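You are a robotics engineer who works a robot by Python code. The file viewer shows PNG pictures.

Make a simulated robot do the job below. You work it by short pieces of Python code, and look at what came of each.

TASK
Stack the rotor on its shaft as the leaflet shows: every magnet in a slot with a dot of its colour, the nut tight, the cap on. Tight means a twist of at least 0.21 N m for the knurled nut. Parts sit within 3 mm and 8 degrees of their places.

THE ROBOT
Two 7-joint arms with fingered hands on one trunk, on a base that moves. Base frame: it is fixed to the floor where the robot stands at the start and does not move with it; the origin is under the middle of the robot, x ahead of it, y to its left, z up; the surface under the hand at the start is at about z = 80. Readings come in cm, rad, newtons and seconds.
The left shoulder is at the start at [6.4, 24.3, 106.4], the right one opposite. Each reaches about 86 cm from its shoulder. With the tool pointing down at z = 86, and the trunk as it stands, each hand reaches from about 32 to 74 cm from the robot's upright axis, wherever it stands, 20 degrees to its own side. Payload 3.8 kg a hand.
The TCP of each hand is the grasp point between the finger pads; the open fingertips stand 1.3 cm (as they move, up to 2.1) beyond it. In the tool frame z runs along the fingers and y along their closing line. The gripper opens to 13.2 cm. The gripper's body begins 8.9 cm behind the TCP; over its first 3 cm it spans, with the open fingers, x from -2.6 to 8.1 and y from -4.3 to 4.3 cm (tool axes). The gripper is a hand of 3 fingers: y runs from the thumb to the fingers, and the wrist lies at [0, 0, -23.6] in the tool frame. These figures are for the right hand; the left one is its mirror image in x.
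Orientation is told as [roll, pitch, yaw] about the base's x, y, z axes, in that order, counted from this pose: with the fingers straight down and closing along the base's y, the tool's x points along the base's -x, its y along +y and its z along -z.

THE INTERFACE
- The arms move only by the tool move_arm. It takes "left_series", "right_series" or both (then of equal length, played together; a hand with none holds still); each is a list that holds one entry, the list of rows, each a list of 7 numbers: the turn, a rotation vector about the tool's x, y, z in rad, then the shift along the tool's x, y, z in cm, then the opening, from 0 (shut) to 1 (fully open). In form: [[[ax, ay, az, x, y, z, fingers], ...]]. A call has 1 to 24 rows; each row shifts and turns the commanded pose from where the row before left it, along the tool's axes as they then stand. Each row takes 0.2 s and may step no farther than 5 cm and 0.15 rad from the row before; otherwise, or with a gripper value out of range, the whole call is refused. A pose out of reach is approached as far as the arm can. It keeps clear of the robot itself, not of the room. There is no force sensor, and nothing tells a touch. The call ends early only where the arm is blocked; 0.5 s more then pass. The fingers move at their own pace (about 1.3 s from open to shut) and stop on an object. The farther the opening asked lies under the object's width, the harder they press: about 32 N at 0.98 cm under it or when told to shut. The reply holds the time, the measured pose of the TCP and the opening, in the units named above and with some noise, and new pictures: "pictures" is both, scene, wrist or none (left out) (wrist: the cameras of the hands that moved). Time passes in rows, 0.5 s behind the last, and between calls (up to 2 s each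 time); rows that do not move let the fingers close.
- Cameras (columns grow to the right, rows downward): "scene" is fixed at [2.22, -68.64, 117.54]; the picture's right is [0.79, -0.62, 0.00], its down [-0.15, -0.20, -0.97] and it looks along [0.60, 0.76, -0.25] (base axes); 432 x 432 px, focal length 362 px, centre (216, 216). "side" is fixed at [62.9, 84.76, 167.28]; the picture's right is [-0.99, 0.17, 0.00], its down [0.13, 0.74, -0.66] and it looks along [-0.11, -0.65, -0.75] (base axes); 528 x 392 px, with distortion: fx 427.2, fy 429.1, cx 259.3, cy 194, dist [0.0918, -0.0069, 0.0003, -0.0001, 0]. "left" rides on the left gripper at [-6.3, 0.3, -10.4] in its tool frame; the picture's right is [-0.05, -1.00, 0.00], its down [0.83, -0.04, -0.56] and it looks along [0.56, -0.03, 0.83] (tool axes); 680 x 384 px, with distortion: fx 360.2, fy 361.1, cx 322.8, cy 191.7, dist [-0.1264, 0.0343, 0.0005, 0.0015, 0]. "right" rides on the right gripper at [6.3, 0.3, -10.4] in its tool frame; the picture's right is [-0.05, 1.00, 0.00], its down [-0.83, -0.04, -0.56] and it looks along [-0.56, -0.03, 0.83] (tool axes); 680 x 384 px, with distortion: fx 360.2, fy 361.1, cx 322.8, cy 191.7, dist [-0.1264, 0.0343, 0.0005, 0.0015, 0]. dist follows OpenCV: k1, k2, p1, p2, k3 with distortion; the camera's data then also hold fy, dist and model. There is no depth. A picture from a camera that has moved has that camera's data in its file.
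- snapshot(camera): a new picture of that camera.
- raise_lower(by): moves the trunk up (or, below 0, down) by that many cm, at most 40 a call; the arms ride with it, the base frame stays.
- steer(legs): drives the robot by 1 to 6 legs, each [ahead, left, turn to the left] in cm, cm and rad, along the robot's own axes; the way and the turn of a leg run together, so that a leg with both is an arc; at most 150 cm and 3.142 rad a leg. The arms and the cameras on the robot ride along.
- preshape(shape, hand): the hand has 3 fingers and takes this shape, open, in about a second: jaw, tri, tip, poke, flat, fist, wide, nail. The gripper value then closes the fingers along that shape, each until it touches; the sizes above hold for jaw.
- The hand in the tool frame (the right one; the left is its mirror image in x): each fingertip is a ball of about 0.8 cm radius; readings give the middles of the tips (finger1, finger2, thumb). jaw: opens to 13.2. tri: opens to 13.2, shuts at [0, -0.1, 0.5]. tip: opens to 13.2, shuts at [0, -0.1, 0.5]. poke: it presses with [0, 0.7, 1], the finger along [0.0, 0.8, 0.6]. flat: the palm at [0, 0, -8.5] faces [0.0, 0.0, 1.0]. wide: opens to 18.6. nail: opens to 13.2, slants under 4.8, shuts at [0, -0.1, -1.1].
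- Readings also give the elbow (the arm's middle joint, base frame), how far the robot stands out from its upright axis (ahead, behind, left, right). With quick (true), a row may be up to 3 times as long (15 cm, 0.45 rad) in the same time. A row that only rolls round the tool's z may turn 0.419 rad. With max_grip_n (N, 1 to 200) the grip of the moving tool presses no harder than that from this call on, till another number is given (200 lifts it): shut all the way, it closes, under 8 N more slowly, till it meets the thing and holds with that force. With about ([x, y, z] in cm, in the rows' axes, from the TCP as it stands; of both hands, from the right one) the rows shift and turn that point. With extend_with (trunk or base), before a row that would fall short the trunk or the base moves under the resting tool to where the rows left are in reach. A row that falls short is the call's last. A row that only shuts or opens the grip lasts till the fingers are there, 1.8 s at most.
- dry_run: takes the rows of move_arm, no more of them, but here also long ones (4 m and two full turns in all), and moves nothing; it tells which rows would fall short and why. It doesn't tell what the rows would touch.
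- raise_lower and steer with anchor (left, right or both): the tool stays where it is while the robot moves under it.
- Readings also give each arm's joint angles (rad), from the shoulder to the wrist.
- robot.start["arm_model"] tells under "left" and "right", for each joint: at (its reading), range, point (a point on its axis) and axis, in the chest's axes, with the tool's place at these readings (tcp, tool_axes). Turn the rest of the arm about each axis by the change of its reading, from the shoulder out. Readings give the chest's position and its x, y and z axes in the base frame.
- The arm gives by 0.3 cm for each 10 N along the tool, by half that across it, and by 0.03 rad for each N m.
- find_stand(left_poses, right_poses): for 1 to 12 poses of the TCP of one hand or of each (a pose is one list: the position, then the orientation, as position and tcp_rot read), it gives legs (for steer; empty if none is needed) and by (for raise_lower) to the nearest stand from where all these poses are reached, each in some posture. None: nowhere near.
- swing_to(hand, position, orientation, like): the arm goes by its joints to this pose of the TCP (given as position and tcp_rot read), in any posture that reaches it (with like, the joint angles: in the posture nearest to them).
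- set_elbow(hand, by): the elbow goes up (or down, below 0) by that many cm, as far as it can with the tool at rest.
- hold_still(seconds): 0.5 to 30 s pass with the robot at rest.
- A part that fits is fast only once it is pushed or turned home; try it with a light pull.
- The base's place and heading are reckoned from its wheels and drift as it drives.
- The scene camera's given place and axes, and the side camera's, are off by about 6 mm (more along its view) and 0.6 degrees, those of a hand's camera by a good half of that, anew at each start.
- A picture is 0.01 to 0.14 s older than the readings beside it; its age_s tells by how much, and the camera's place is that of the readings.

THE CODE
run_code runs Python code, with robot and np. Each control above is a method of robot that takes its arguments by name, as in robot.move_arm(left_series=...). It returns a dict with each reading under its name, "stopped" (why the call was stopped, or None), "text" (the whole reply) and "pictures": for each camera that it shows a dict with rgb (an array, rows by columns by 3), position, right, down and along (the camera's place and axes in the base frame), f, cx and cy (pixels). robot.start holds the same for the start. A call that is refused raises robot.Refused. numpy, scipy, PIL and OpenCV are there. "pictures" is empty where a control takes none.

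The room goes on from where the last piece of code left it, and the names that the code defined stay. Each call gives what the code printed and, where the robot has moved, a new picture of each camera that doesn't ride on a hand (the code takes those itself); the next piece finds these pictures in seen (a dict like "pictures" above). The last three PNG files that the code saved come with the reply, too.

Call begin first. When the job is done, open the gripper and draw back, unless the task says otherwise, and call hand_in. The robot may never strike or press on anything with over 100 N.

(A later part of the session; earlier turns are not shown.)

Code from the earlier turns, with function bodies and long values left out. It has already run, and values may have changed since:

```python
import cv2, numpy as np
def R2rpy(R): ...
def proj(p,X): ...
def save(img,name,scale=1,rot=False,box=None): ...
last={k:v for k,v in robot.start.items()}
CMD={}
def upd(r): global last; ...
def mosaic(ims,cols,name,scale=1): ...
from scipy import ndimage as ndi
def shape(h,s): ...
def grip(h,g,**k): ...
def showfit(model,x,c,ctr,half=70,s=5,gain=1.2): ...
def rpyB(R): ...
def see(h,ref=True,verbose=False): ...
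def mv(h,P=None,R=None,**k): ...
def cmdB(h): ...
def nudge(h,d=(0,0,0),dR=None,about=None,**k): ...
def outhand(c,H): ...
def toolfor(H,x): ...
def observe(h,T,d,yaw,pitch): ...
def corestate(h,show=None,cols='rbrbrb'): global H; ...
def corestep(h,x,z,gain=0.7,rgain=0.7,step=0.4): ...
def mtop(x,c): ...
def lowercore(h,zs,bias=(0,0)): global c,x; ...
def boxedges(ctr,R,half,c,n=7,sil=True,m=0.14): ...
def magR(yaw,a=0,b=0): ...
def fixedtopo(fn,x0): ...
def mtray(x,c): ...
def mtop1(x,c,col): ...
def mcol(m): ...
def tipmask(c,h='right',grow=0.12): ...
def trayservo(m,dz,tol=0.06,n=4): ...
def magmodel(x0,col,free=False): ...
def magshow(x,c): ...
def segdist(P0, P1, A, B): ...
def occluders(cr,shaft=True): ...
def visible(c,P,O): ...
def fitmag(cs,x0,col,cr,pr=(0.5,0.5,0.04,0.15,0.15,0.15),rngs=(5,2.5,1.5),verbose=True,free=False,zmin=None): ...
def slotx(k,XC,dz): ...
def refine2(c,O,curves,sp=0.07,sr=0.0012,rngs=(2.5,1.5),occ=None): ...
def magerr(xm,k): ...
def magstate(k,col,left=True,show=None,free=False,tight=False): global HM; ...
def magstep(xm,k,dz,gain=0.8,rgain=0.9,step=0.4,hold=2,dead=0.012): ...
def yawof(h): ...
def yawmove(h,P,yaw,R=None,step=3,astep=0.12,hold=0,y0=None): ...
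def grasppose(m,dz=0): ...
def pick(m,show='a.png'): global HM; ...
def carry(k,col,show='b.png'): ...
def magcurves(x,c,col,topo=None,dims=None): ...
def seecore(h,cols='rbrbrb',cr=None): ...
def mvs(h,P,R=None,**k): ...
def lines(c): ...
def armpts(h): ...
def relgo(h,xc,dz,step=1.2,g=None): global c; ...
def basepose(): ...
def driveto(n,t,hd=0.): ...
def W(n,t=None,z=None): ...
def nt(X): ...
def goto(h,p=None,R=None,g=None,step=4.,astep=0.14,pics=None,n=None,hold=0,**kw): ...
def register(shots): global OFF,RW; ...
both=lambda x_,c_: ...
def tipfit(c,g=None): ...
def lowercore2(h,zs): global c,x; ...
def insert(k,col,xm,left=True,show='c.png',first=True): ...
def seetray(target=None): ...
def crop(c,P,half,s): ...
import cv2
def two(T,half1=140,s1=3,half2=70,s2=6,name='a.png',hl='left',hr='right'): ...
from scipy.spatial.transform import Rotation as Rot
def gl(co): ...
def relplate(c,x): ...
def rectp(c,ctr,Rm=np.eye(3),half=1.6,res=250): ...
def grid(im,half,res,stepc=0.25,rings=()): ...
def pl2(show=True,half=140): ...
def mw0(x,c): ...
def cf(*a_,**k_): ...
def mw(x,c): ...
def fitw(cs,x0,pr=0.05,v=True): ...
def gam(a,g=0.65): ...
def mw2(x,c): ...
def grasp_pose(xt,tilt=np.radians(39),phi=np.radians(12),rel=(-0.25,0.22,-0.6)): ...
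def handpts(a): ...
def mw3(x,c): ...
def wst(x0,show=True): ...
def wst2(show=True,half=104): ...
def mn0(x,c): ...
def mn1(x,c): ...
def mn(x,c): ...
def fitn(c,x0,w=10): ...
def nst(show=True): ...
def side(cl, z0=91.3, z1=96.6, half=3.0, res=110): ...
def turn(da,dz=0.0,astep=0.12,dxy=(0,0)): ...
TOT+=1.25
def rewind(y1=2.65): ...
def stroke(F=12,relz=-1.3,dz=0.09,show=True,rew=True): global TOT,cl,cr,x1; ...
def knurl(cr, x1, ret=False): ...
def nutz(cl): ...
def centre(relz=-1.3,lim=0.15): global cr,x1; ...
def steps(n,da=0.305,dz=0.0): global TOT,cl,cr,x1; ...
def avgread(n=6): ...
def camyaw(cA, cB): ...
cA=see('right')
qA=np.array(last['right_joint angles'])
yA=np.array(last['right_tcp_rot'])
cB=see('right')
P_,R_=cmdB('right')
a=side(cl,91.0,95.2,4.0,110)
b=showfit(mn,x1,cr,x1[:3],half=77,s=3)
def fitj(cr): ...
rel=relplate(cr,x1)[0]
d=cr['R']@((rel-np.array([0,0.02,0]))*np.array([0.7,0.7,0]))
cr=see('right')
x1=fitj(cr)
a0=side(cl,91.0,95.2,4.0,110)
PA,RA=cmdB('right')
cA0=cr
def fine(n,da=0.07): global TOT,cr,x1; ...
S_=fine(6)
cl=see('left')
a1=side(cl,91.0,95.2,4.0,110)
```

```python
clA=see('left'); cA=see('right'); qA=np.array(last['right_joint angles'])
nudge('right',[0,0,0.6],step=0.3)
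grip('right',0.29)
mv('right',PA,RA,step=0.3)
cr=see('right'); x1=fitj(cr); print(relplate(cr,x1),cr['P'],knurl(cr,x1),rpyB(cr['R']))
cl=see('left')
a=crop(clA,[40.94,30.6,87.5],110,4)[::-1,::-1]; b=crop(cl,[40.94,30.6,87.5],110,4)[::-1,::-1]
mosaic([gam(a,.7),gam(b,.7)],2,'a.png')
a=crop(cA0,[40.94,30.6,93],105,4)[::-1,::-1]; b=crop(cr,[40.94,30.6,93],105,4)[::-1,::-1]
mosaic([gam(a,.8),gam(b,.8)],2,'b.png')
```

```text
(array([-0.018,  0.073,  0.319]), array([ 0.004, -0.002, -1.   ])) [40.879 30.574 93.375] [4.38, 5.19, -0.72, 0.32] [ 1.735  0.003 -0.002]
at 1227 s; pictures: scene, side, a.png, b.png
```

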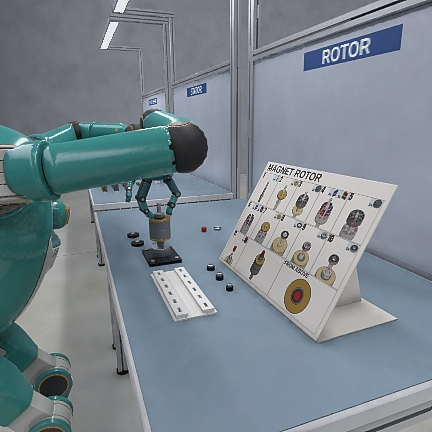

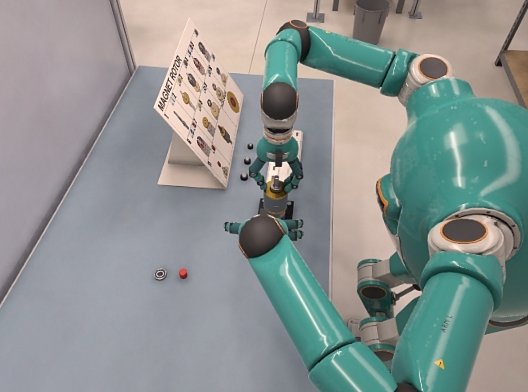

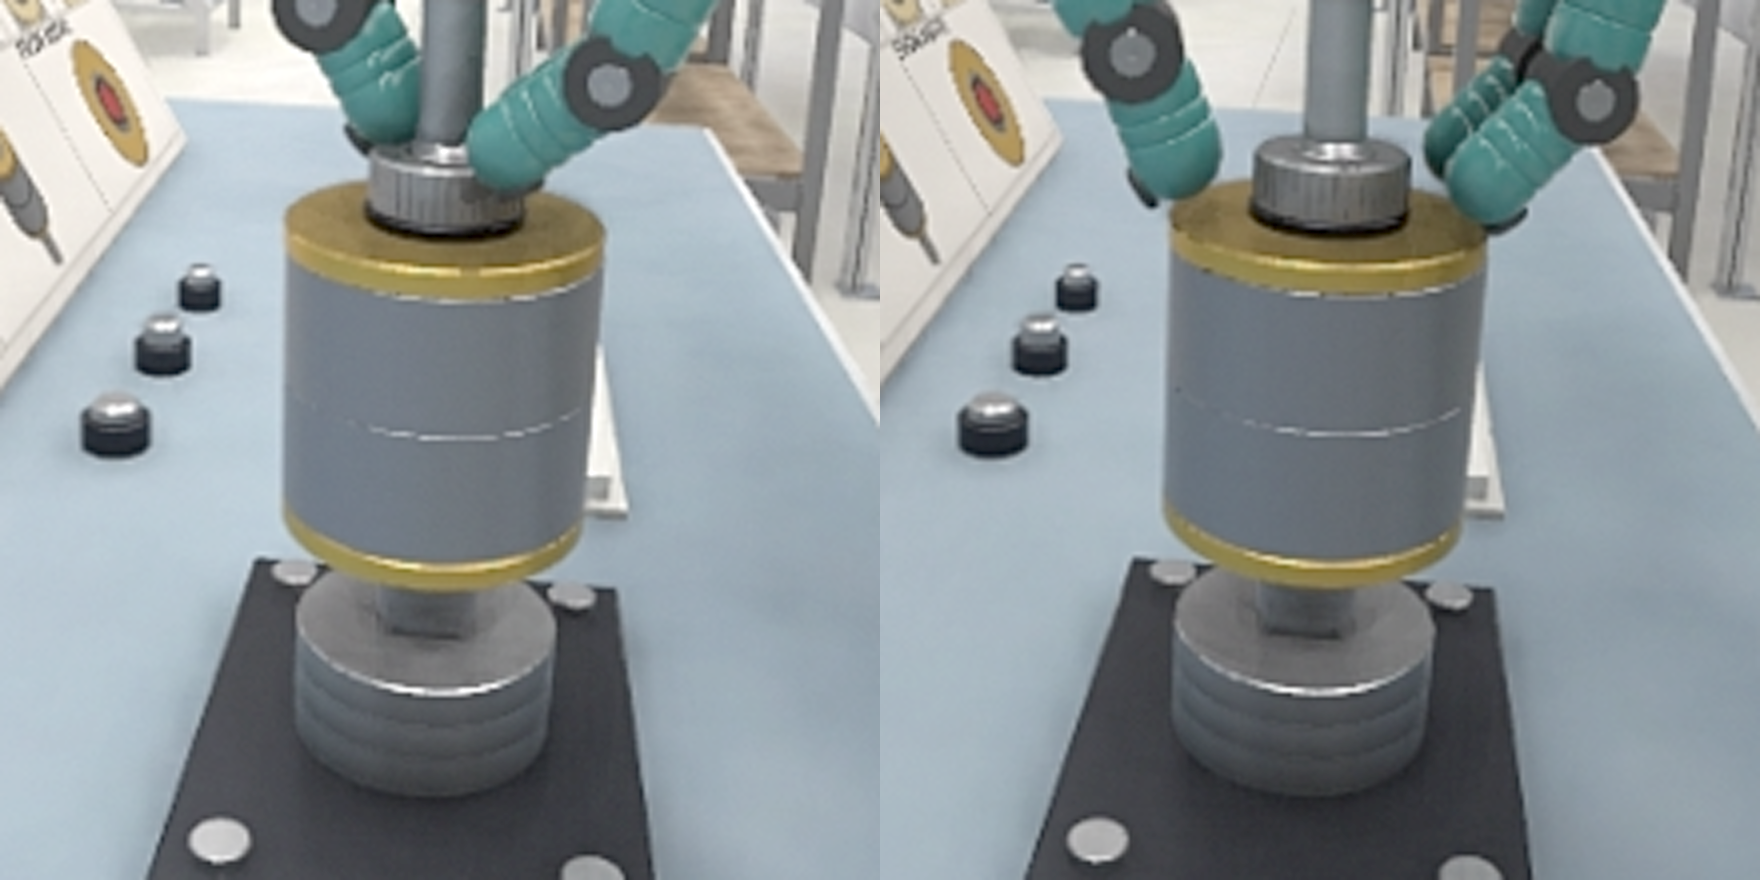

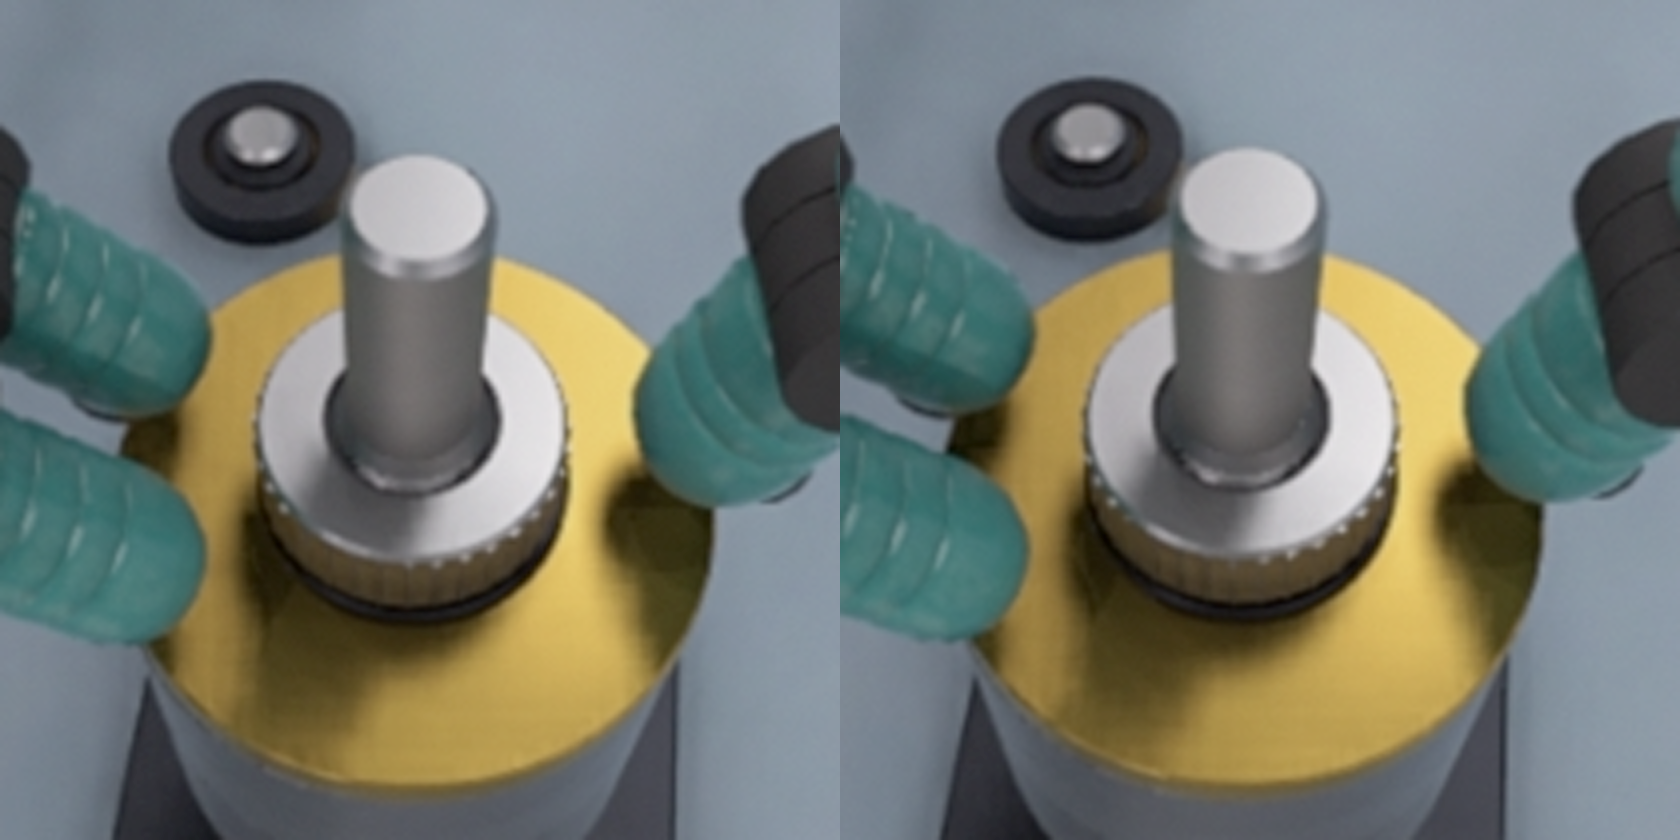

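```python
def polar(c,ctr,r0,r1,dr=0.02,dth=0.5):
    th=np.radians(np.arange(0,360,dth)); rr=np.arange(r0,r1,dr)
    TH,RR=np.meshgrid(th,rr)
    pts=np.c_[ctr[0]+(RR*np.cos(TH)).ravel(),ctr[1]+(RR*np.sin(TH)).ravel(),np.full(TH.size,ctr[2])]
    uv=np.array(proj(c,pts)).reshape(-1,2).astype(np.float32)
    g_=c['rgb'].astype(np.float32).mean(2); hp=ndi.gaussian_filter(g_,0.5)-ndi.gaussian_filter(g_,2.0)
    r_=c['rgb'].astype(int); green=((r_[...,1]-r_[...,0])>15)
    gm=np.hypot(*np.gradient(ndi.gaussian_filter(g_,1.2)))>2.5
    bad=ndi.binary_dilation(green|gm,iterations=2)
    mx,my=uv[:,0].reshape(TH.shape),uv[:,1].reshape(TH.shape)
    v=cv2.remap(hp,mx,my,cv2.INTER_CUBIC); m=cv2.remap((~bad).astype(np.float32),mx,my,cv2.INTER_NEAREST)
    dcam=c['position'][:2]-ctr[:2]; a0=np.arctan2(dcam[1],dcam[0])
    behind=(np.cos(TH-a0)<0)&(abs(RR*np.sin(TH-a0))<0.8)
    return v,m*(~behind)
def rotcorr(A,B,rng=40,dth=0.5):
    out=[]; ks=np.arange(-int(rng/dth),int(rng/dth)+1)
    for k in ks:
        v2=np.roll(B[0],k,1); m=A[1]*np.roll(B[1],k,1)
        out.append((A[0]*v2*m).sum()/np.sqrt((A[0]**2*m).sum()*(v2**2*m).sum()+1e-9))
    out=np.array(out); i=np.argmax(out)
    return ks[i]*dth,round(float(out[i]),2),round(float(out.std()),2),out   # +: clockwise from above
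cB0=cr
xa=fitj(cA0); xb_=fitj(cB0); xc=fitj(cA)
for nm,(c_,x_) in dict(released=(cB0,xb_),loaded=(cA,xc)).items():
    print(nm,'nut',rotcorr(polar(cA0,xa[:3],0.88,1.28),polar(c_,x_[:3],0.88,1.28))[:3],
     'plate',rotcorr(polar(cA0,xa[:3]-[0,0,1.22],1.7,2.8),polar(c_,x_[:3]-[0,0,1.22],1.7,2.8))[:3])
def hpim(c,x):
    im=rectp(c,x[:3],half=1.6,res=180).astype(np.float32).mean(2)
    return np.repeat(np.clip(128+18*(im-ndi.gaussian_filter(im,14)),0,255).astype(np.uint8)[...,None],3,2)
mosaic([hpim(cA0,xa),hpim(cB0,xb_),hpim(cA,xc)],3,'a.png')
```

```text
released nut (np.float64(1.0), 0.56, 0.11) plate (np.float64(0.0), 0.6, 0.14)
loaded nut (np.float64(-2.0), 1.0, 0.27) plate (np.float64(6.0), 0.16, 0.08)
at 1227 s; pictures: a.png
```

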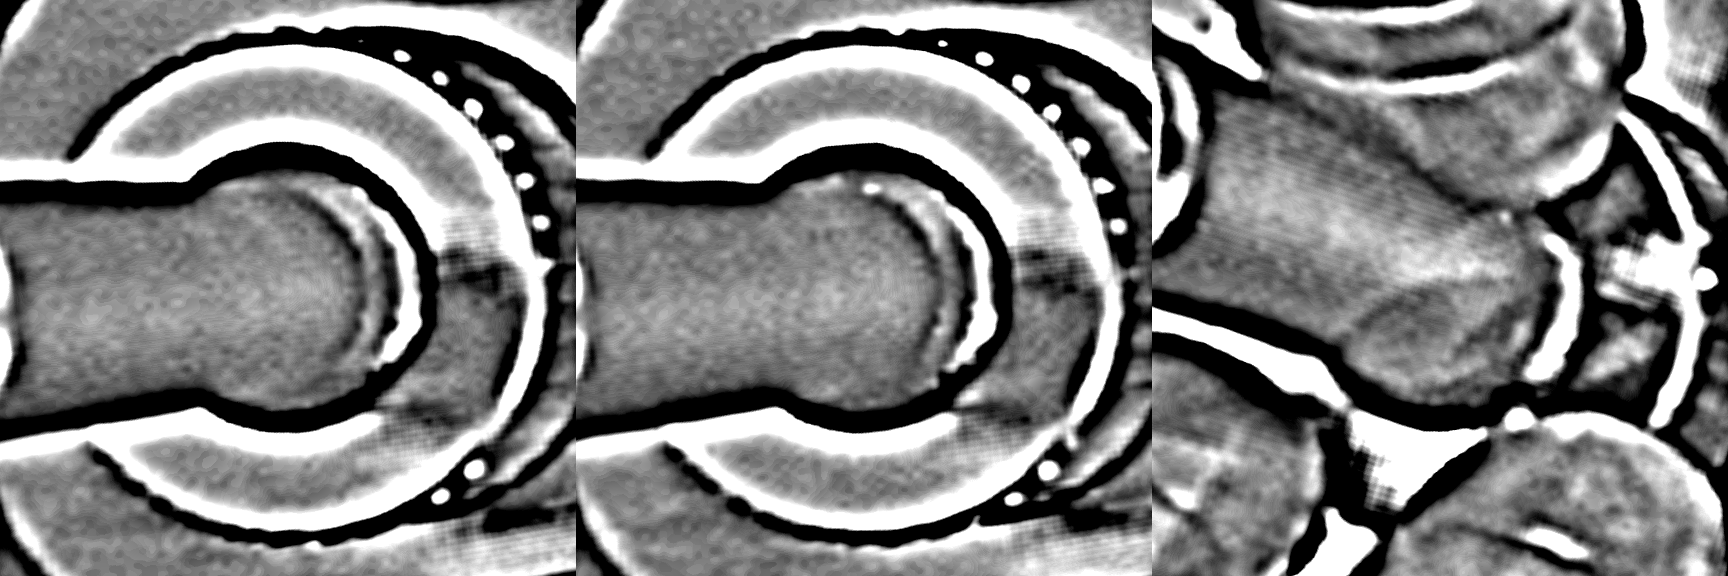

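```python
def phase(n=3):
    Z=[]
    for i_ in range(n):
        c_=see('right'); x_=fitj(c_); k_=knurl(c_,x_)
        # absolute: clockwise turn of the nut lowers the phase; turning the hand clockwise raises it
        Z.append(k_[1]*np.exp(1j*np.radians(36*(k_[0]+np.degrees(rpyB(c_['R'])[0])))))
    z_=np.mean(Z); return round(float((-np.degrees(np.angle(z_))/36)%10),2),round(float(abs(z_)),1)
print('phase',phase())
nudge('right',[0,0,-0.2],step=0.1)
cl=see('left'); a0=side(cl,91.0,95.2,4.0,110); cr=see('right'); print(cr['P'],cr['tips'].tolist())
grip('right',0.0,max_grip_n=24)
upd(robot.hold_still(seconds=0.5))
cl=see('left'); a1=side(cl,91.0,95.2,4.0,110); cr=see('right'); print(cr['P'],cr['tips'].tolist(),relplate(cr,fitj(cr)))
mosaic([a0,a1],2,'b.png')
```

```text
phase (6.25, 5.3)
[40.938 30.574 93.21 ] [[1.22, 2.77, 0.58], [-1.19, 2.74, 0.57], [0.04, -2.89, 0.39]]
[40.925 30.525 93.184] [[1.21, 1.93, 0.51], [-1.22, 1.96, 0.3], [-0.04, -1.61, 0.29]] (array([-0.045,  0.362,  0.034]), array([ 0.004, -0.002, -1.   ]))
at 1229 s; pictures: scene, side, b.png
```

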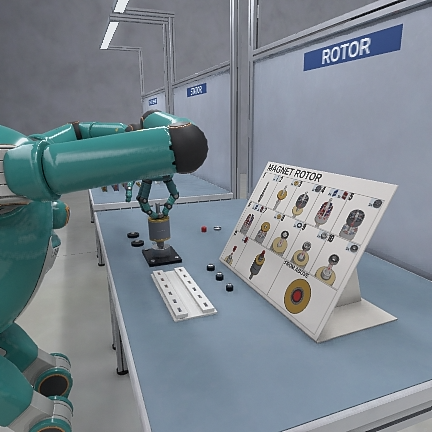

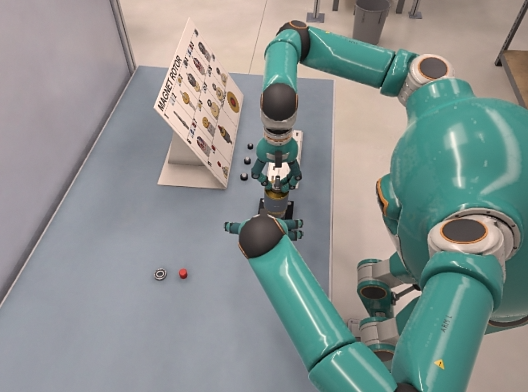

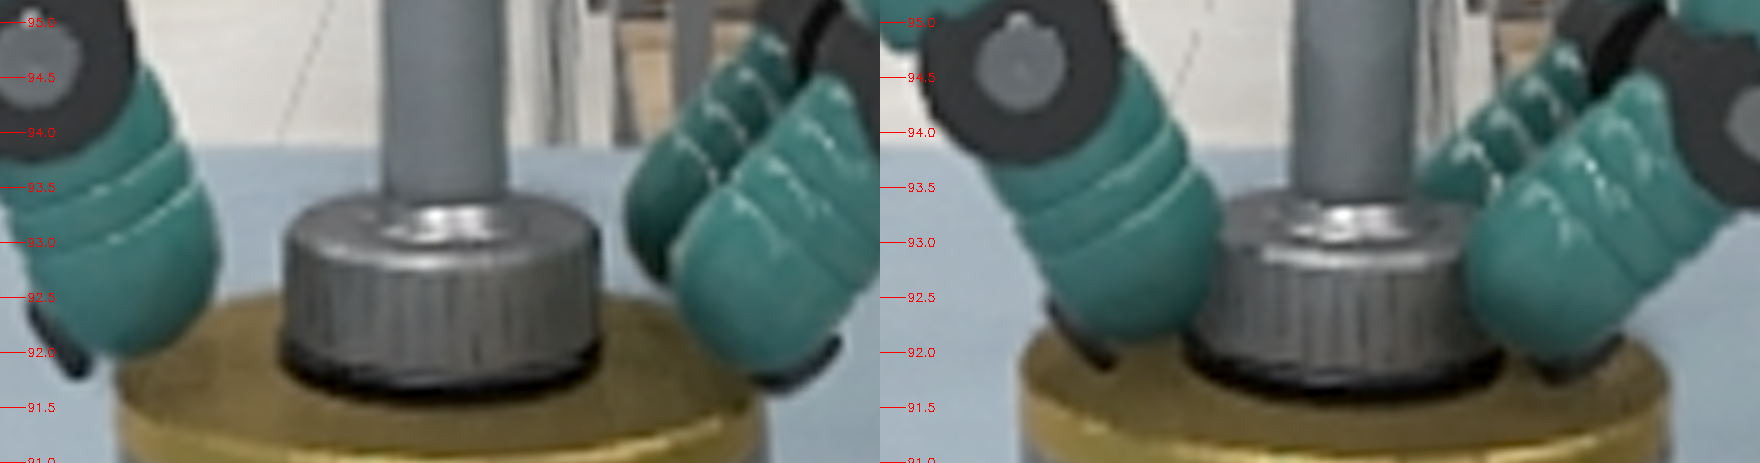

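```python
PB,RBs=cmdB('right')
def short(F,da=0.14,gripped=False):
    if not gripped: grip('right',0.0,max_grip_n=F)
    c0_=see('right'); q0=last['right_joint angles'][6]; y0=last['right_tcp_rot'][2]
    turn(da,0,astep=0.15)
    c1_=see('right'); y1=last['right_tcp_rot'][2]; tips=c1_['tips']; z1=last['right_position'][2]
    grip('right',0.28)
    y2=last['right_tcp_rot'][2]; c2_=see('right'); sb=camyaw(c1_,c2_)[0]
    mv('right',PB,RBs,astep=0.15)
    print('F',F,'turned %.3f back %.3f cam %s z %.2f'%(y0-y1,y1-y2,sb,z1),np.round(tips[:,1:],2).tolist(),'phase',phase())
    return c1_
short(24,gripped=True)
for i_ in range(3): short(24)
```

```text
F 24 turned 0.133 back 0.002 cam [-0.004 -0.09   0.06 ] z 93.19 [[1.66, 0.56], [2.05, 0.45], [-1.61, 0.29]] phase (6.12, 7.1)
F 24 turned 0.138 back 0.000 cam [-0.    -0.074  0.032] z 93.14 [[1.57, 0.43], [1.74, 0.49], [-1.9, 0.31]] phase (9.73, 6.3)
F 24 turned 0.137 back 0.002 cam [-0.     0.024  0.056] z 93.15 [[1.49, 0.51], [1.57, 0.53], [-2.0, 0.3]] phase (1.33, 7.2)
F 24 turned 0.138 back 0.001 cam [-0.001 -0.011  0.048] z 93.13 [[1.61, 0.34], [1.73, 0.39], [-1.86, 0.27]] phase (2.08, 5.6)
at 1244 s; pictures: scene, side
```

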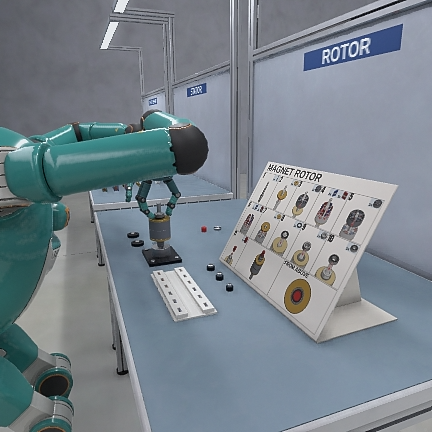

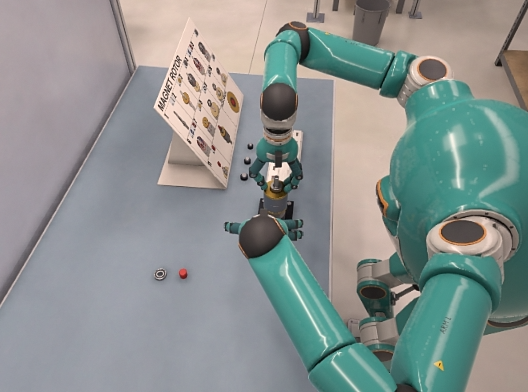

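```python
for da in (0.22,0.28,0.25,0.30):
    c1_=short(26,da)
a=crop(c1_,[40.94,30.6,93],105,4)[::-1,::-1]
mosaic([gam(a,.8)],1,'a.png')
```

```text
F 26 turned 0.210 back 0.003 cam [-0.005 -0.082  0.187] z 93.16 [[1.44, 0.53], [1.78, 0.5], [-1.9, 0.27]] phase (3.52, 3.9)
F 26 turned 0.273 back 0.003 cam [-0.001  0.031  0.172] z 93.07 [[1.49, 0.42], [1.74, 0.56], [-1.83, 0.36]] phase (4.34, 3.8)
F 26 turned 0.239 back 0.009 cam [-0.01   0.031  0.192] z 93.22 [[1.52, 0.41], [1.61, 0.46], [-1.86, 0.24]] phase (4.45, 5.2)
F 26 turned 0.291 back 0.009 cam [-0.009 -0.03   0.197] z 93.11 [[1.46, 0.41], [1.84, 0.49], [-1.77, 0.26]] phase (5.9, 5.8)
at 1261 s; pictures: scene, side, a.png
```

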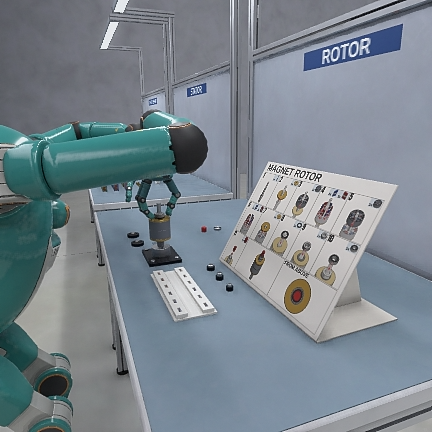

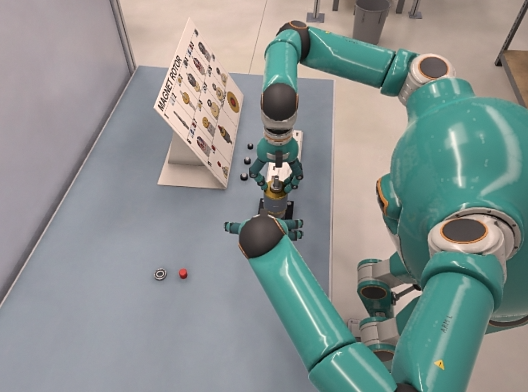

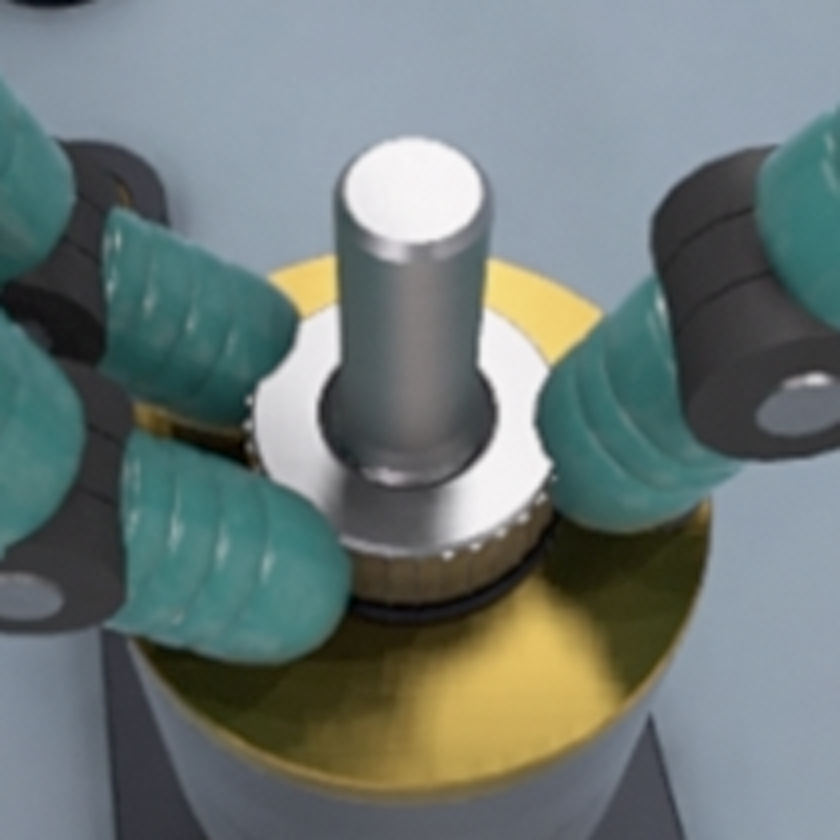

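```python
def track(F,n=6,da=0.07):
    p0=phase()
    grip('right',0.0,max_grip_n=F)
    out=[]; 
    for i_ in range(n+1):
        if i_: turn(da,0,astep=0.15)
        p_=phase(1); out.append(p_[0])
        print(i_,'phase',p_,'lag %.3f'%(last['right_tcp_rot'][2]-R2rpy(CMD['right'][1])[2]),'z',last['right_position'][2],np.round(np.array(last['right_fingertips'])[:,1],2))
    c1_=see('right'); y1=last['right_tcp_rot'][2]
    grip('right',0.28)
    y2=last['right_tcp_rot'][2]; c2_=see('right'); print('back %.3f'%(y1-y2),camyaw(c1_,c2_),'open phase',phase(1))
    mv('right',PB,RBs,astep=0.15)
    print('before',p0,'after',phase(),'unwrapped',np.round(np.unwrap(np.r_[p0[0],out],period=10),1))
track(28)
```

```text
0 phase (5.71, 6.6) lag -0.016 z 93.12 [ 1.53  1.72 -1.86]
1 phase (7.12, 5.9) lag -0.009 z 93.01 [ 1.47  1.72 -1.86]
2 phase (7.84, 6.9) lag -0.002 z 93.04 [ 1.47  1.72 -1.86]
3 phase (7.86, 7.9) lag -0.007 z 93.05 [ 1.47  1.76 -1.86]
4 phase (7.84, 6.1) lag -0.005 z 93.18 [ 1.42  1.76 -1.86]
5 phase (8.64, 5.2) lag -0.006 z 93.19 [ 1.42  1.76 -1.86]
DEV right [ 0.044 -0.258  0.78 ] 0.021
6 phase (4.9, 1.5) lag -0.013 z 93.6 [ 0.52  1.81 -0.94]
back -0.001 (array([ 0.001, -0.359,  0.291]), 44, 3.487) open phase (2.85, 4.1)
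before (5.94, 6.1) after (3.01, 5.9) unwrapped [5.9 5.7 7.1 7.8 7.9 7.8 8.6 4.9]
at 1270 s; pictures: scene, side
```

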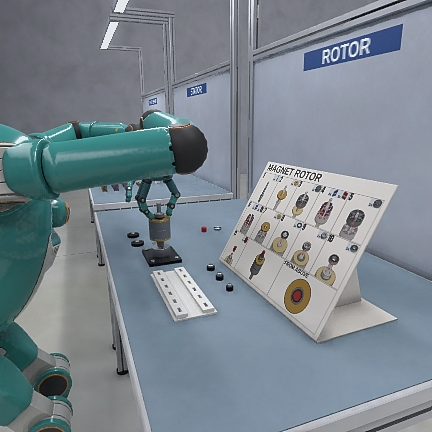

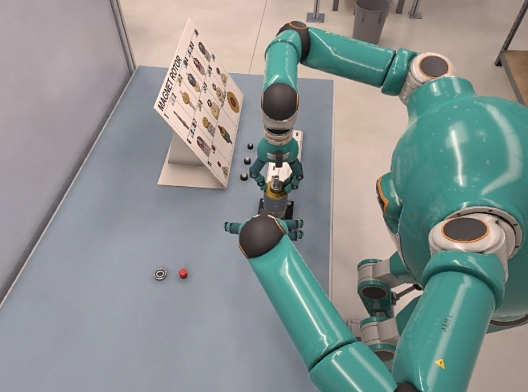

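```python
cr=see('right'); print(relplate(cr,fitj(cr)),cr['P'])
track(26,n=4)
track(26,n=4)
```

```text
(array([0.006, 0.028, 0.164]), array([ 0.004, -0.003, -1.   ])) [40.861 30.605 93.178]
0 phase (3.1, 8.4) lag -0.016 z 93.2 [ 1.74  1.79 -2.49]
1 phase (4.02, 7.5) lag -0.013 z 93.19 [ 1.42  1.46 -2.24]
2 phase (6.1, 8.3) lag -0.006 z 93.15 [ 1.42  1.46 -2.11]
3 phase (6.87, 8.0) lag -0.014 z 93.18 [ 1.42  1.46 -2.01]
4 phase (8.23, 6.0) lag -0.008 z 93.17 [ 1.28  1.46 -2.01]
back 0.004 (array([-0.006,  0.122,  0.153]), 24, 0.216) open phase (7.46, 6.0)
before (2.99, 5.7) after (7.16, 5.9) unwrapped [3.  3.1 4.  6.1 6.9 8.2]
0 phase (7.09, 5.4) lag -0.016 z 93.18 [ 1.6   1.72 -1.82]
1 phase (8.32, 7.5) lag -0.007 z 93.17 [ 1.48  1.72 -1.98]
2 phase (8.74, 7.5) lag -0.006 z 93.2 [ 1.48  1.61 -1.77]
3 phase (8.04, 6.0) lag -0.013 z 93.25 [ 1.38  1.61 -1.77]
4 phase (8.43, 4.3) lag -0.007 z 93.21 [ 1.38  1.61 -1.77]
back 0.005 (array([-0.005,  0.152,  0.239]), 20, 0.357) open phase (8.02, 5.6)
before (7.15, 6.0) after (7.08, 6.0) unwrapped [7.2 7.1 8.3 8.7 8.  8.4]
at 1282 s; pictures: scene, side
```

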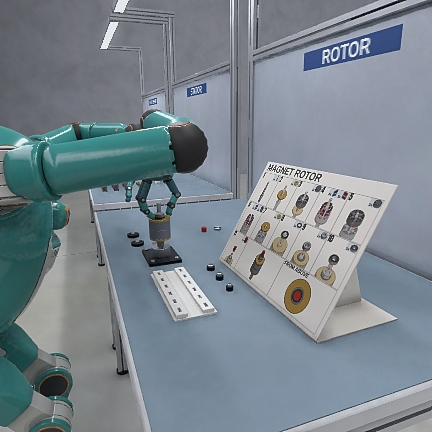

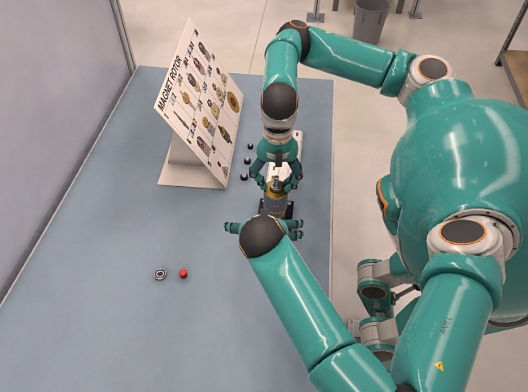

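```python
def fast(da,F=200,press=0.0):
    grip('right',0.0,max_grip_n=F)
    if press: nudge('right',[0,0,-press])
    y0=last['right_tcp_rot'][2]
    upd(robot.move_arm(right_series=[[[0,0,da,0,0,0,0.0]]]))
    P_,R_=CMD['right']; CMD['right']=(P_,R_@Rot.from_rotvec([0,0,da]).as_matrix())
    y1=last['right_tcp_rot'][2]; z1=last['right_position'][2]; tp_=np.round(np.array(last['right_fingertips'])[:,1],2); pl=phase(1)
    if press: nudge('right',[0,0,press])
    grip('right',0.28); y2=last['right_tcp_rot'][2]
    mv('right',PB,RBs,astep=0.15)
    print('da',da,'lag %.3f back %.3f z %.2f'%(da-(y0-y1),y1-y2,z1),tp_,'loaded',pl,'phase',phase())
for da in (0.16,0.2,0.24,0.2): fast(da,press=0.15)
```

```text
da 0.16 lag 0.006 back 0.006 z 93.11 [ 1.29  1.4  -1.39] loaded (8.32, 6.7) phase (7.15, 6.2)
da 0.2 lag 0.009 back 0.001 z 93.05 [ 1.18  1.44 -1.39] loaded (8.62, 5.3) phase (7.76, 8.3)
da 0.24 lag 0.009 back 0.002 z 93.11 [ 0.92  1.43 -1.37] loaded (8.09, 5.9) phase (4.86, 4.6)
da 0.2 lag 0.003 back 0.002 z 93.10 [ 1.02  1.28 -1.57] loaded (8.51, 8.1) phase (8.08, 7.4)
at 1303 s; pictures: scene, side
```

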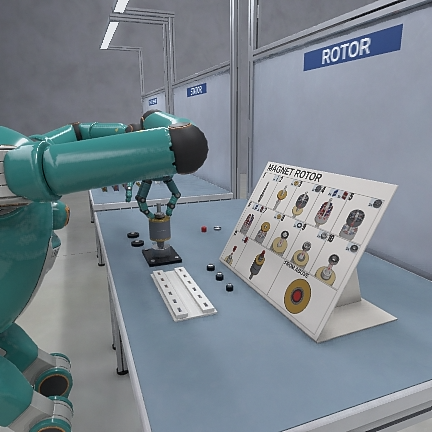

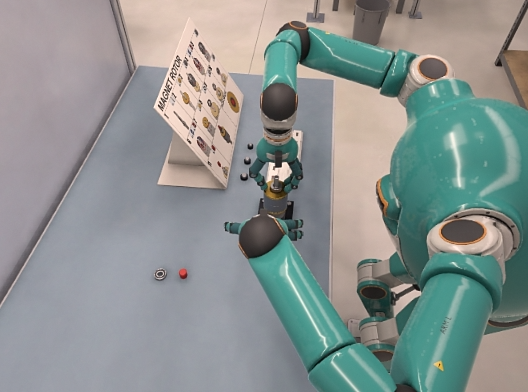

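```python
def fast2(da,F):
    grip('right',0.0,max_grip_n=F)
    upd(robot.hold_still(seconds=0.5))
    t0=np.round(np.array(last['right_fingertips'])[:,1:],2).tolist(); y0=last['right_tcp_rot'][2]; q0=last['right_joint angles'][6]
    upd(robot.move_arm(right_series=[[[0,0,da,0,0,0,0.0]]]))
    P_,R_=CMD['right']; CMD['right']=(P_,R_@Rot.from_rotvec([0,0,da]).as_matrix())
    y1=last['right_tcp_rot'][2]; z1=last['right_position'][2]; tp_=np.round(np.array(last['right_fingertips'])[:,1],2); pl=phase(1)
    c1_=see('right'); im=side(see('left'),91.0,95.2,4.0,110)
    grip('right',0.28); y2=last['right_tcp_rot'][2]; sb=camyaw(c1_,see('right'))
    mv('right',PB,RBs,astep=0.15)
    print('F',F,'da',da,t0,'lag %.3f back %.3f z %.2f'%(da-(y0-y1),y1-y2,z1),sb,tp_,'loaded',pl,'phase',phase())
    return im
ims=[fast2(da,F) for da,F in ((0.2,27),(0.24,28),(0.22,29),(0.25,28))]
mosaic(ims,2,'a.png')
```

```text
F 27 da 0.2 [[1.28, 0.52], [1.39, 0.47], [-1.91, 0.35]] lag 0.004 back -0.002 z 93.23 (array([-0.002,  0.112,  0.212]), 27, 0.566) [ 1.01  1.29 -1.64] loaded (7.69, 6.0) phase (3.18, 5.6)
F 28 da 0.24 [[1.71, 0.37], [1.8, 0.6], [-1.76, 0.27]] lag -0.007 back -0.002 z 93.47 (array([-0.   , -0.438, -0.006]), 25, 1.133) [ 1.45  1.47 -0.86] loaded (1.7, 6.2) phase (8.81, 5.3)
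F 29 da 0.22 [[1.64, 0.54], [1.69, 0.51], [-1.53, 0.32]] lag 0.009 back 0.000 z 93.28 (array([ 0.002, -0.084,  0.04 ]), 21, 0.284) [ 1.35  1.48 -1.27] loaded (9.93, 4.8) phase (0.07, 6.1)
F 28 da 0.25 [[1.63, 0.5], [1.58, 0.47], [-1.73, 0.27]] lag 0.007 back -0.001 z 93.18 (array([0.001, 0.006, 0.19 ]), 23, 0.558) [ 1.4   1.73 -1.73] loaded (2.35, 4.9) phase (1.38, 5.7)
at 1322 s; pictures: scene, side, a.png
```

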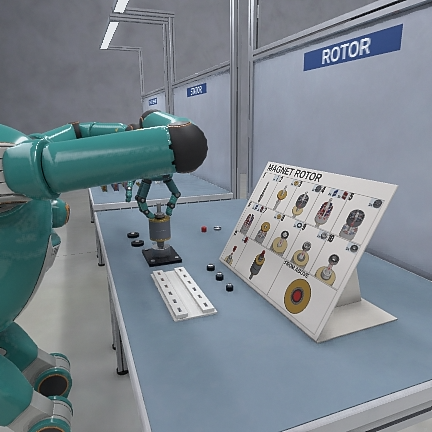

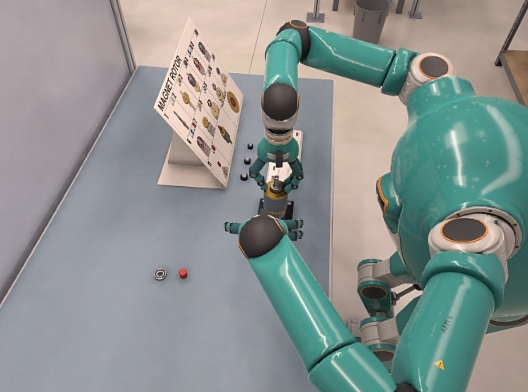

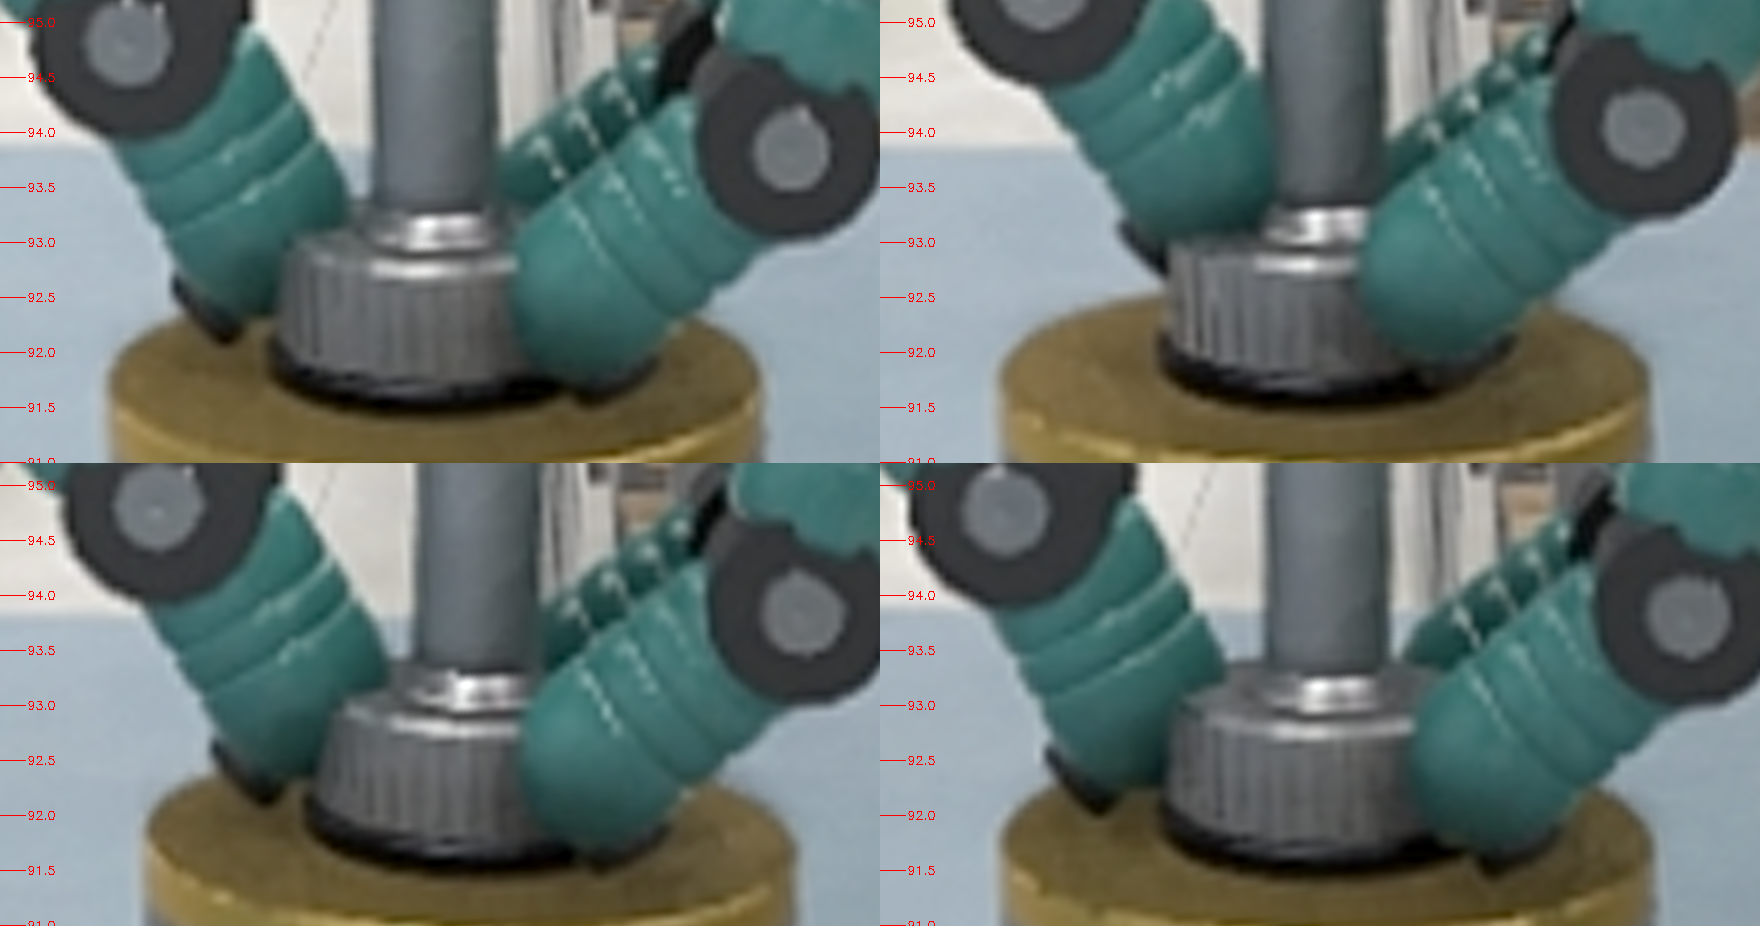

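```python
nudge('right',[0,0,0.5],step=0.3)
turn(-0.88,astep=0.12)
nudge('right',[0,0,-0.3],step=0.15)
cr=see('right'); rel=relplate(cr,fitj(cr))[0]; print(rel,cr['P'])
d=cr['R']@((rel-np.array([0.05,0.03,0.06]))*np.array([0.7,0.7,0.8])); nudge('right',np.clip(d,-0.25,0.25),step=0.12)
cr=see('right'); print(relplate(cr,fitj(cr))[0],cr['P'])
PB,RBs=cmdB('right')
def rollrow(da,g):
    upd(robot.move_arm(right_series=[[[0,0,da,0,0,0,g]]]))
    P_,R_=CMD['right']; CMD['right']=(P_,R_@Rot.from_rotvec([0,0,da]).as_matrix())
def rel6(cA,cB,dbg=False):
    gA=cv2.cvtColor(cA['rgb'],cv2.COLOR_RGB2GRAY); gB=cv2.cvtColor(cB['rgb'],cv2.COLOR_RGB2GRAY)
    H_,W_=gA.shape; mask=np.full((H_,W_),255,np.uint8)
    for c_ in (cA,cB):
        for tip,sg in zip(c_['tips'],(1,1,-1)):
            chain=[tip,tip+[0,sg*1.6,-1.8],tip+[0,sg*3.0,-4.6],np.array([tip[0],sg*3.5,-8.0])]
            for a_,b_ in zip(chain[:-1],chain[1:]):
                for s_ in np.linspace(0,1,12):
                    X=c_['P']+c_['R']@(a_+(b_-a_)*s_); dep=(X-c_['position'])@c_['along']
                    if dep>2:
                        u_=np.ravel(proj(c_,X)); 
                        if abs(u_).max()<3000: cv2.circle(mask,(int(u_[0]),int(u_[1])),int(360*1.55/dep)+6,0,-1)
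    for z in np.arange(85.5,96.5,0.5):
        X=np.array([40.93,30.62,z]); u_=np.ravel(proj(cA,X)); dep=(X-cA['position'])@cA['along']
        cv2.circle(mask,(int(u_[0]),int(u_[1])),int(360*(3.3 if z<92.2 else 1.6)/dep)+8,0,-1)
    p0=cv2.goodFeaturesToTrack(gA,200,0.008,6,mask=mask)
    p1,s_,e_=cv2.calcOpticalFlowPyrLK(gA,gB,p0,None,winSize=(15,15),maxLevel=2)
    ok=s_.ravel()==1; p0=p0[ok,0]; p1=p1[ok,0]
    K=np.array([[360.2,0,322.8],[0,361.1,191.7],[0,0,1]]); D=np.array([-0.1264,0.0343,0.0005,0.0015,0])
    n0=cv2.undistortPoints(p0[:,None],K,D)[:,0]; n1=cv2.undistortPoints(p1[:,None],K,D)[:,0]
    B=np.c_[cA['right'],cA['down'],cA['along']]; ray=np.c_[n0,np.ones(len(n0))]@B.T
    dist=(80.6-cA['position'][2])/np.minimum(ray[:,2],-0.05); X=cA['position']+ray*dist[:,None]
    far=X[:,0]<25.3; X[far]=cA['position']+ray[far]*85
    from scipy.optimize import least_squares
    def f_(x):
        Rr=Rot.from_rotvec(x[:3]).as_matrix(); C=cA['P']+Rr@(cA['position']-cA['P'])+x[3:]
        v=(X-C)@(Rr@B); return ((v[:,:2]/v[:,2:])-n1).ravel()*360
    s=least_squares(f_,np.zeros(6),loss='cauchy',f_scale=0.2)
    if dbg:
        im=cA['rgb'].copy()
        for p_,f in zip(p0,far): cv2.circle(im,(int(p_[0]),int(p_[1])),2,(255,0,0) if f else (255,255,0),-1)
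        save(im,'a.png',2,rot=True)
    return 'dyaw %.4f'%s.x[2],np.round(s.x[:2],4),np.round(s.x[3:],2),int(far.sum()),len(far),round(float(np.median(abs(s.fun))),2)
rollrow(0.24,0.28); F1=see('right',ref=False); rollrow(-0.24,0.28)
rollrow(0.24,0.28); F2=see('right',ref=False); rollrow(-0.24,0.28)
print('free',rel6(F1,F2,True))
```

```text
[ 0.012 -0.007  0.372] [40.919 30.649 93.442]
[0.009 0.004 0.137] [40.91  30.65  93.185]
free ('dyaw -0.0001', array([0.005, 0.001]), array([0.05, 0.1 , 0.03]), 20, 46, 0.4)
at 1328 s; pictures: scene, side, a.png
```

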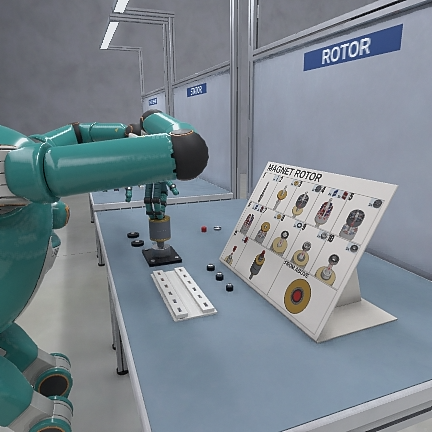

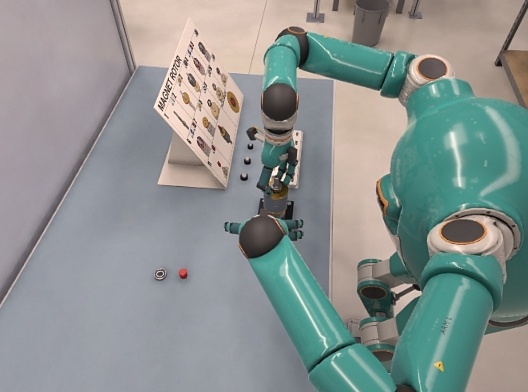

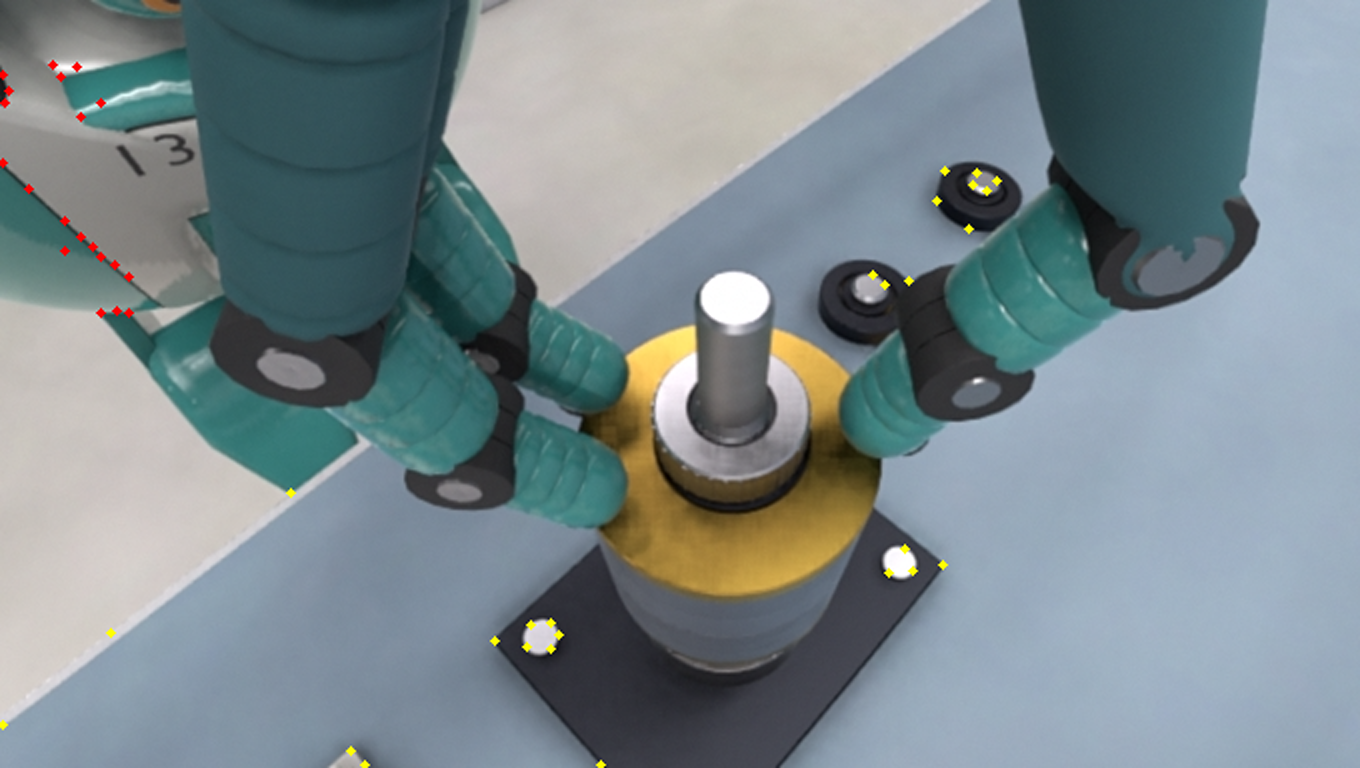

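```python
src_far=True
def rel6b(cA,cB):
    gA=cv2.cvtColor(cA['rgb'],cv2.COLOR_RGB2GRAY); gB=cv2.cvtColor(cB['rgb'],cv2.COLOR_RGB2GRAY)
    pts=np.array([[540,637],[899,563],[495,641],[942,566],[601,762],[352,750],[983,182],[945,171],[968,229],[937,201],[868,289],[524,624],[553,648],[889,573],[905,549]])/2.0
    p0=(np.array([679.5,383.5])-pts).astype(np.float32)[:,None]
    p1,s_,e_=cv2.calcOpticalFlowPyrLK(gA,gB,p0,None,winSize=(17,17),maxLevel=1)
    ok=s_.ravel()==1; p0=p0[ok,0]; p1=p1[ok,0]
    K=np.array([[360.2,0,322.8],[0,361.1,191.7],[0,0,1]]); D=np.array([-0.1264,0.0343,0.0005,0.0015,0])
    n0=cv2.undistortPoints(p0[:,None],K,D)[:,0]; n1=cv2.undistortPoints(p1[:,None],K,D)[:,0]
    B=np.c_[cA['right'],cA['down'],cA['along']]; ray=np.c_[n0,np.ones(len(n0))]@B.T
    X=cA['position']+ray*((81.0-cA['position'][2])/ray[:,2])[:,None]
    from scipy.optimize import least_squares
    def f_(x):
        Rr=Rot.from_rotvec(x[:3]).as_matrix(); C=cA['P']+Rr@(cA['position']-cA['P'])+x[3:]
        v=(X-C)@(Rr@B); return np.r_[((v[:,:2]/v[:,2:])-n1).ravel()*360,x[:2]*20]
    s=least_squares(f_,np.zeros(6),loss='cauchy',f_scale=0.15)
    return 'dyaw %.4f'%s.x[2],np.round(s.x[:2],4),np.round(s.x[3:],2),round(float(np.median(abs(s.fun))),2)
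print('free',rel6b(F1,F2))
for rep in range(3):
    p0_=phase()
    grip('right',0.0,max_grip_n=24)
    upd(robot.hold_still(seconds=0.5)); t0=np.round(np.array(last['right_fingertips'])[:,1],2)
    rollrow(0.24,0.0); L1=see('right',ref=False); t1=np.round(np.array(last['right_fingertips'])[:,1],2); pl=phase(1)
    upd(robot.hold_still(seconds=1.5)); L2=see('right',ref=False)
    grip('right',0.28); L3=see('right',ref=False)
    rollrow(-0.24,0.28)
    print('start',p0_,'loaded',pl,t0,t1); print('  L1',rel6b(F2,L1)); print('  L2',rel6b(F2,L2)); print('  open',rel6b(F2,L3))
print(phase())
```

```text
free ('dyaw -0.0003', array([0.006, 0.002]), array([0.04, 0.08, 0.02]), 0.09)
start (1.73, 3.8) loaded (0.08, 1.0) [ 1.6   1.59 -1.93] [ 1.52  1.41 -1.02]
  L1 ('dyaw 0.0007', array([ 0.01 , -0.008]), array([0.15, 0.2 , 0.24]), 0.2)
  L2 ('dyaw 0.0005', array([ 0.013, -0.016]), array([0.09, 0.17, 0.28]), 0.17)
  open ('dyaw 0.0008', array([-0.002,  0.004]), array([-0.06,  0.  , -0.07]), 0.07)
start (9.26, 3.3) loaded (0.86, 1.1) [ 1.44  1.39 -2.11] [ 1.35  1.4  -1.12]
  L1 ('dyaw -0.0044', array([ 0.007, -0.007]), array([0.14, 0.17, 0.27]), 0.29)
  L2 ('dyaw -0.0059', array([ 0.011, -0.014]), array([0.13, 0.14, 0.33]), 0.1)
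  open ('dyaw -0.0032', array([-0.006,  0.003]), array([ 0.01,  0.  , -0.06]), 0.05)
start (9.34, 2.8) loaded (1.82, 1.2) [ 1.47  1.58 -2.17] [ 1.3   1.58 -2.17]
  L1 ('dyaw -0.0095', array([-0.   ,  0.002]), array([-0.06, -0.11, -0.09]), 0.19)
  L2 ('dyaw -0.0025', array([ 0.011, -0.013]), array([0.04, 0.1 , 0.26]), 0.21)
  open ('dyaw 0.0007', array([-0.002,  0.001]), array([-0.03, -0.01, -0.04]), 0.05)
(9.4, 1.0)
at 1347 s; pictures: scene, side
```

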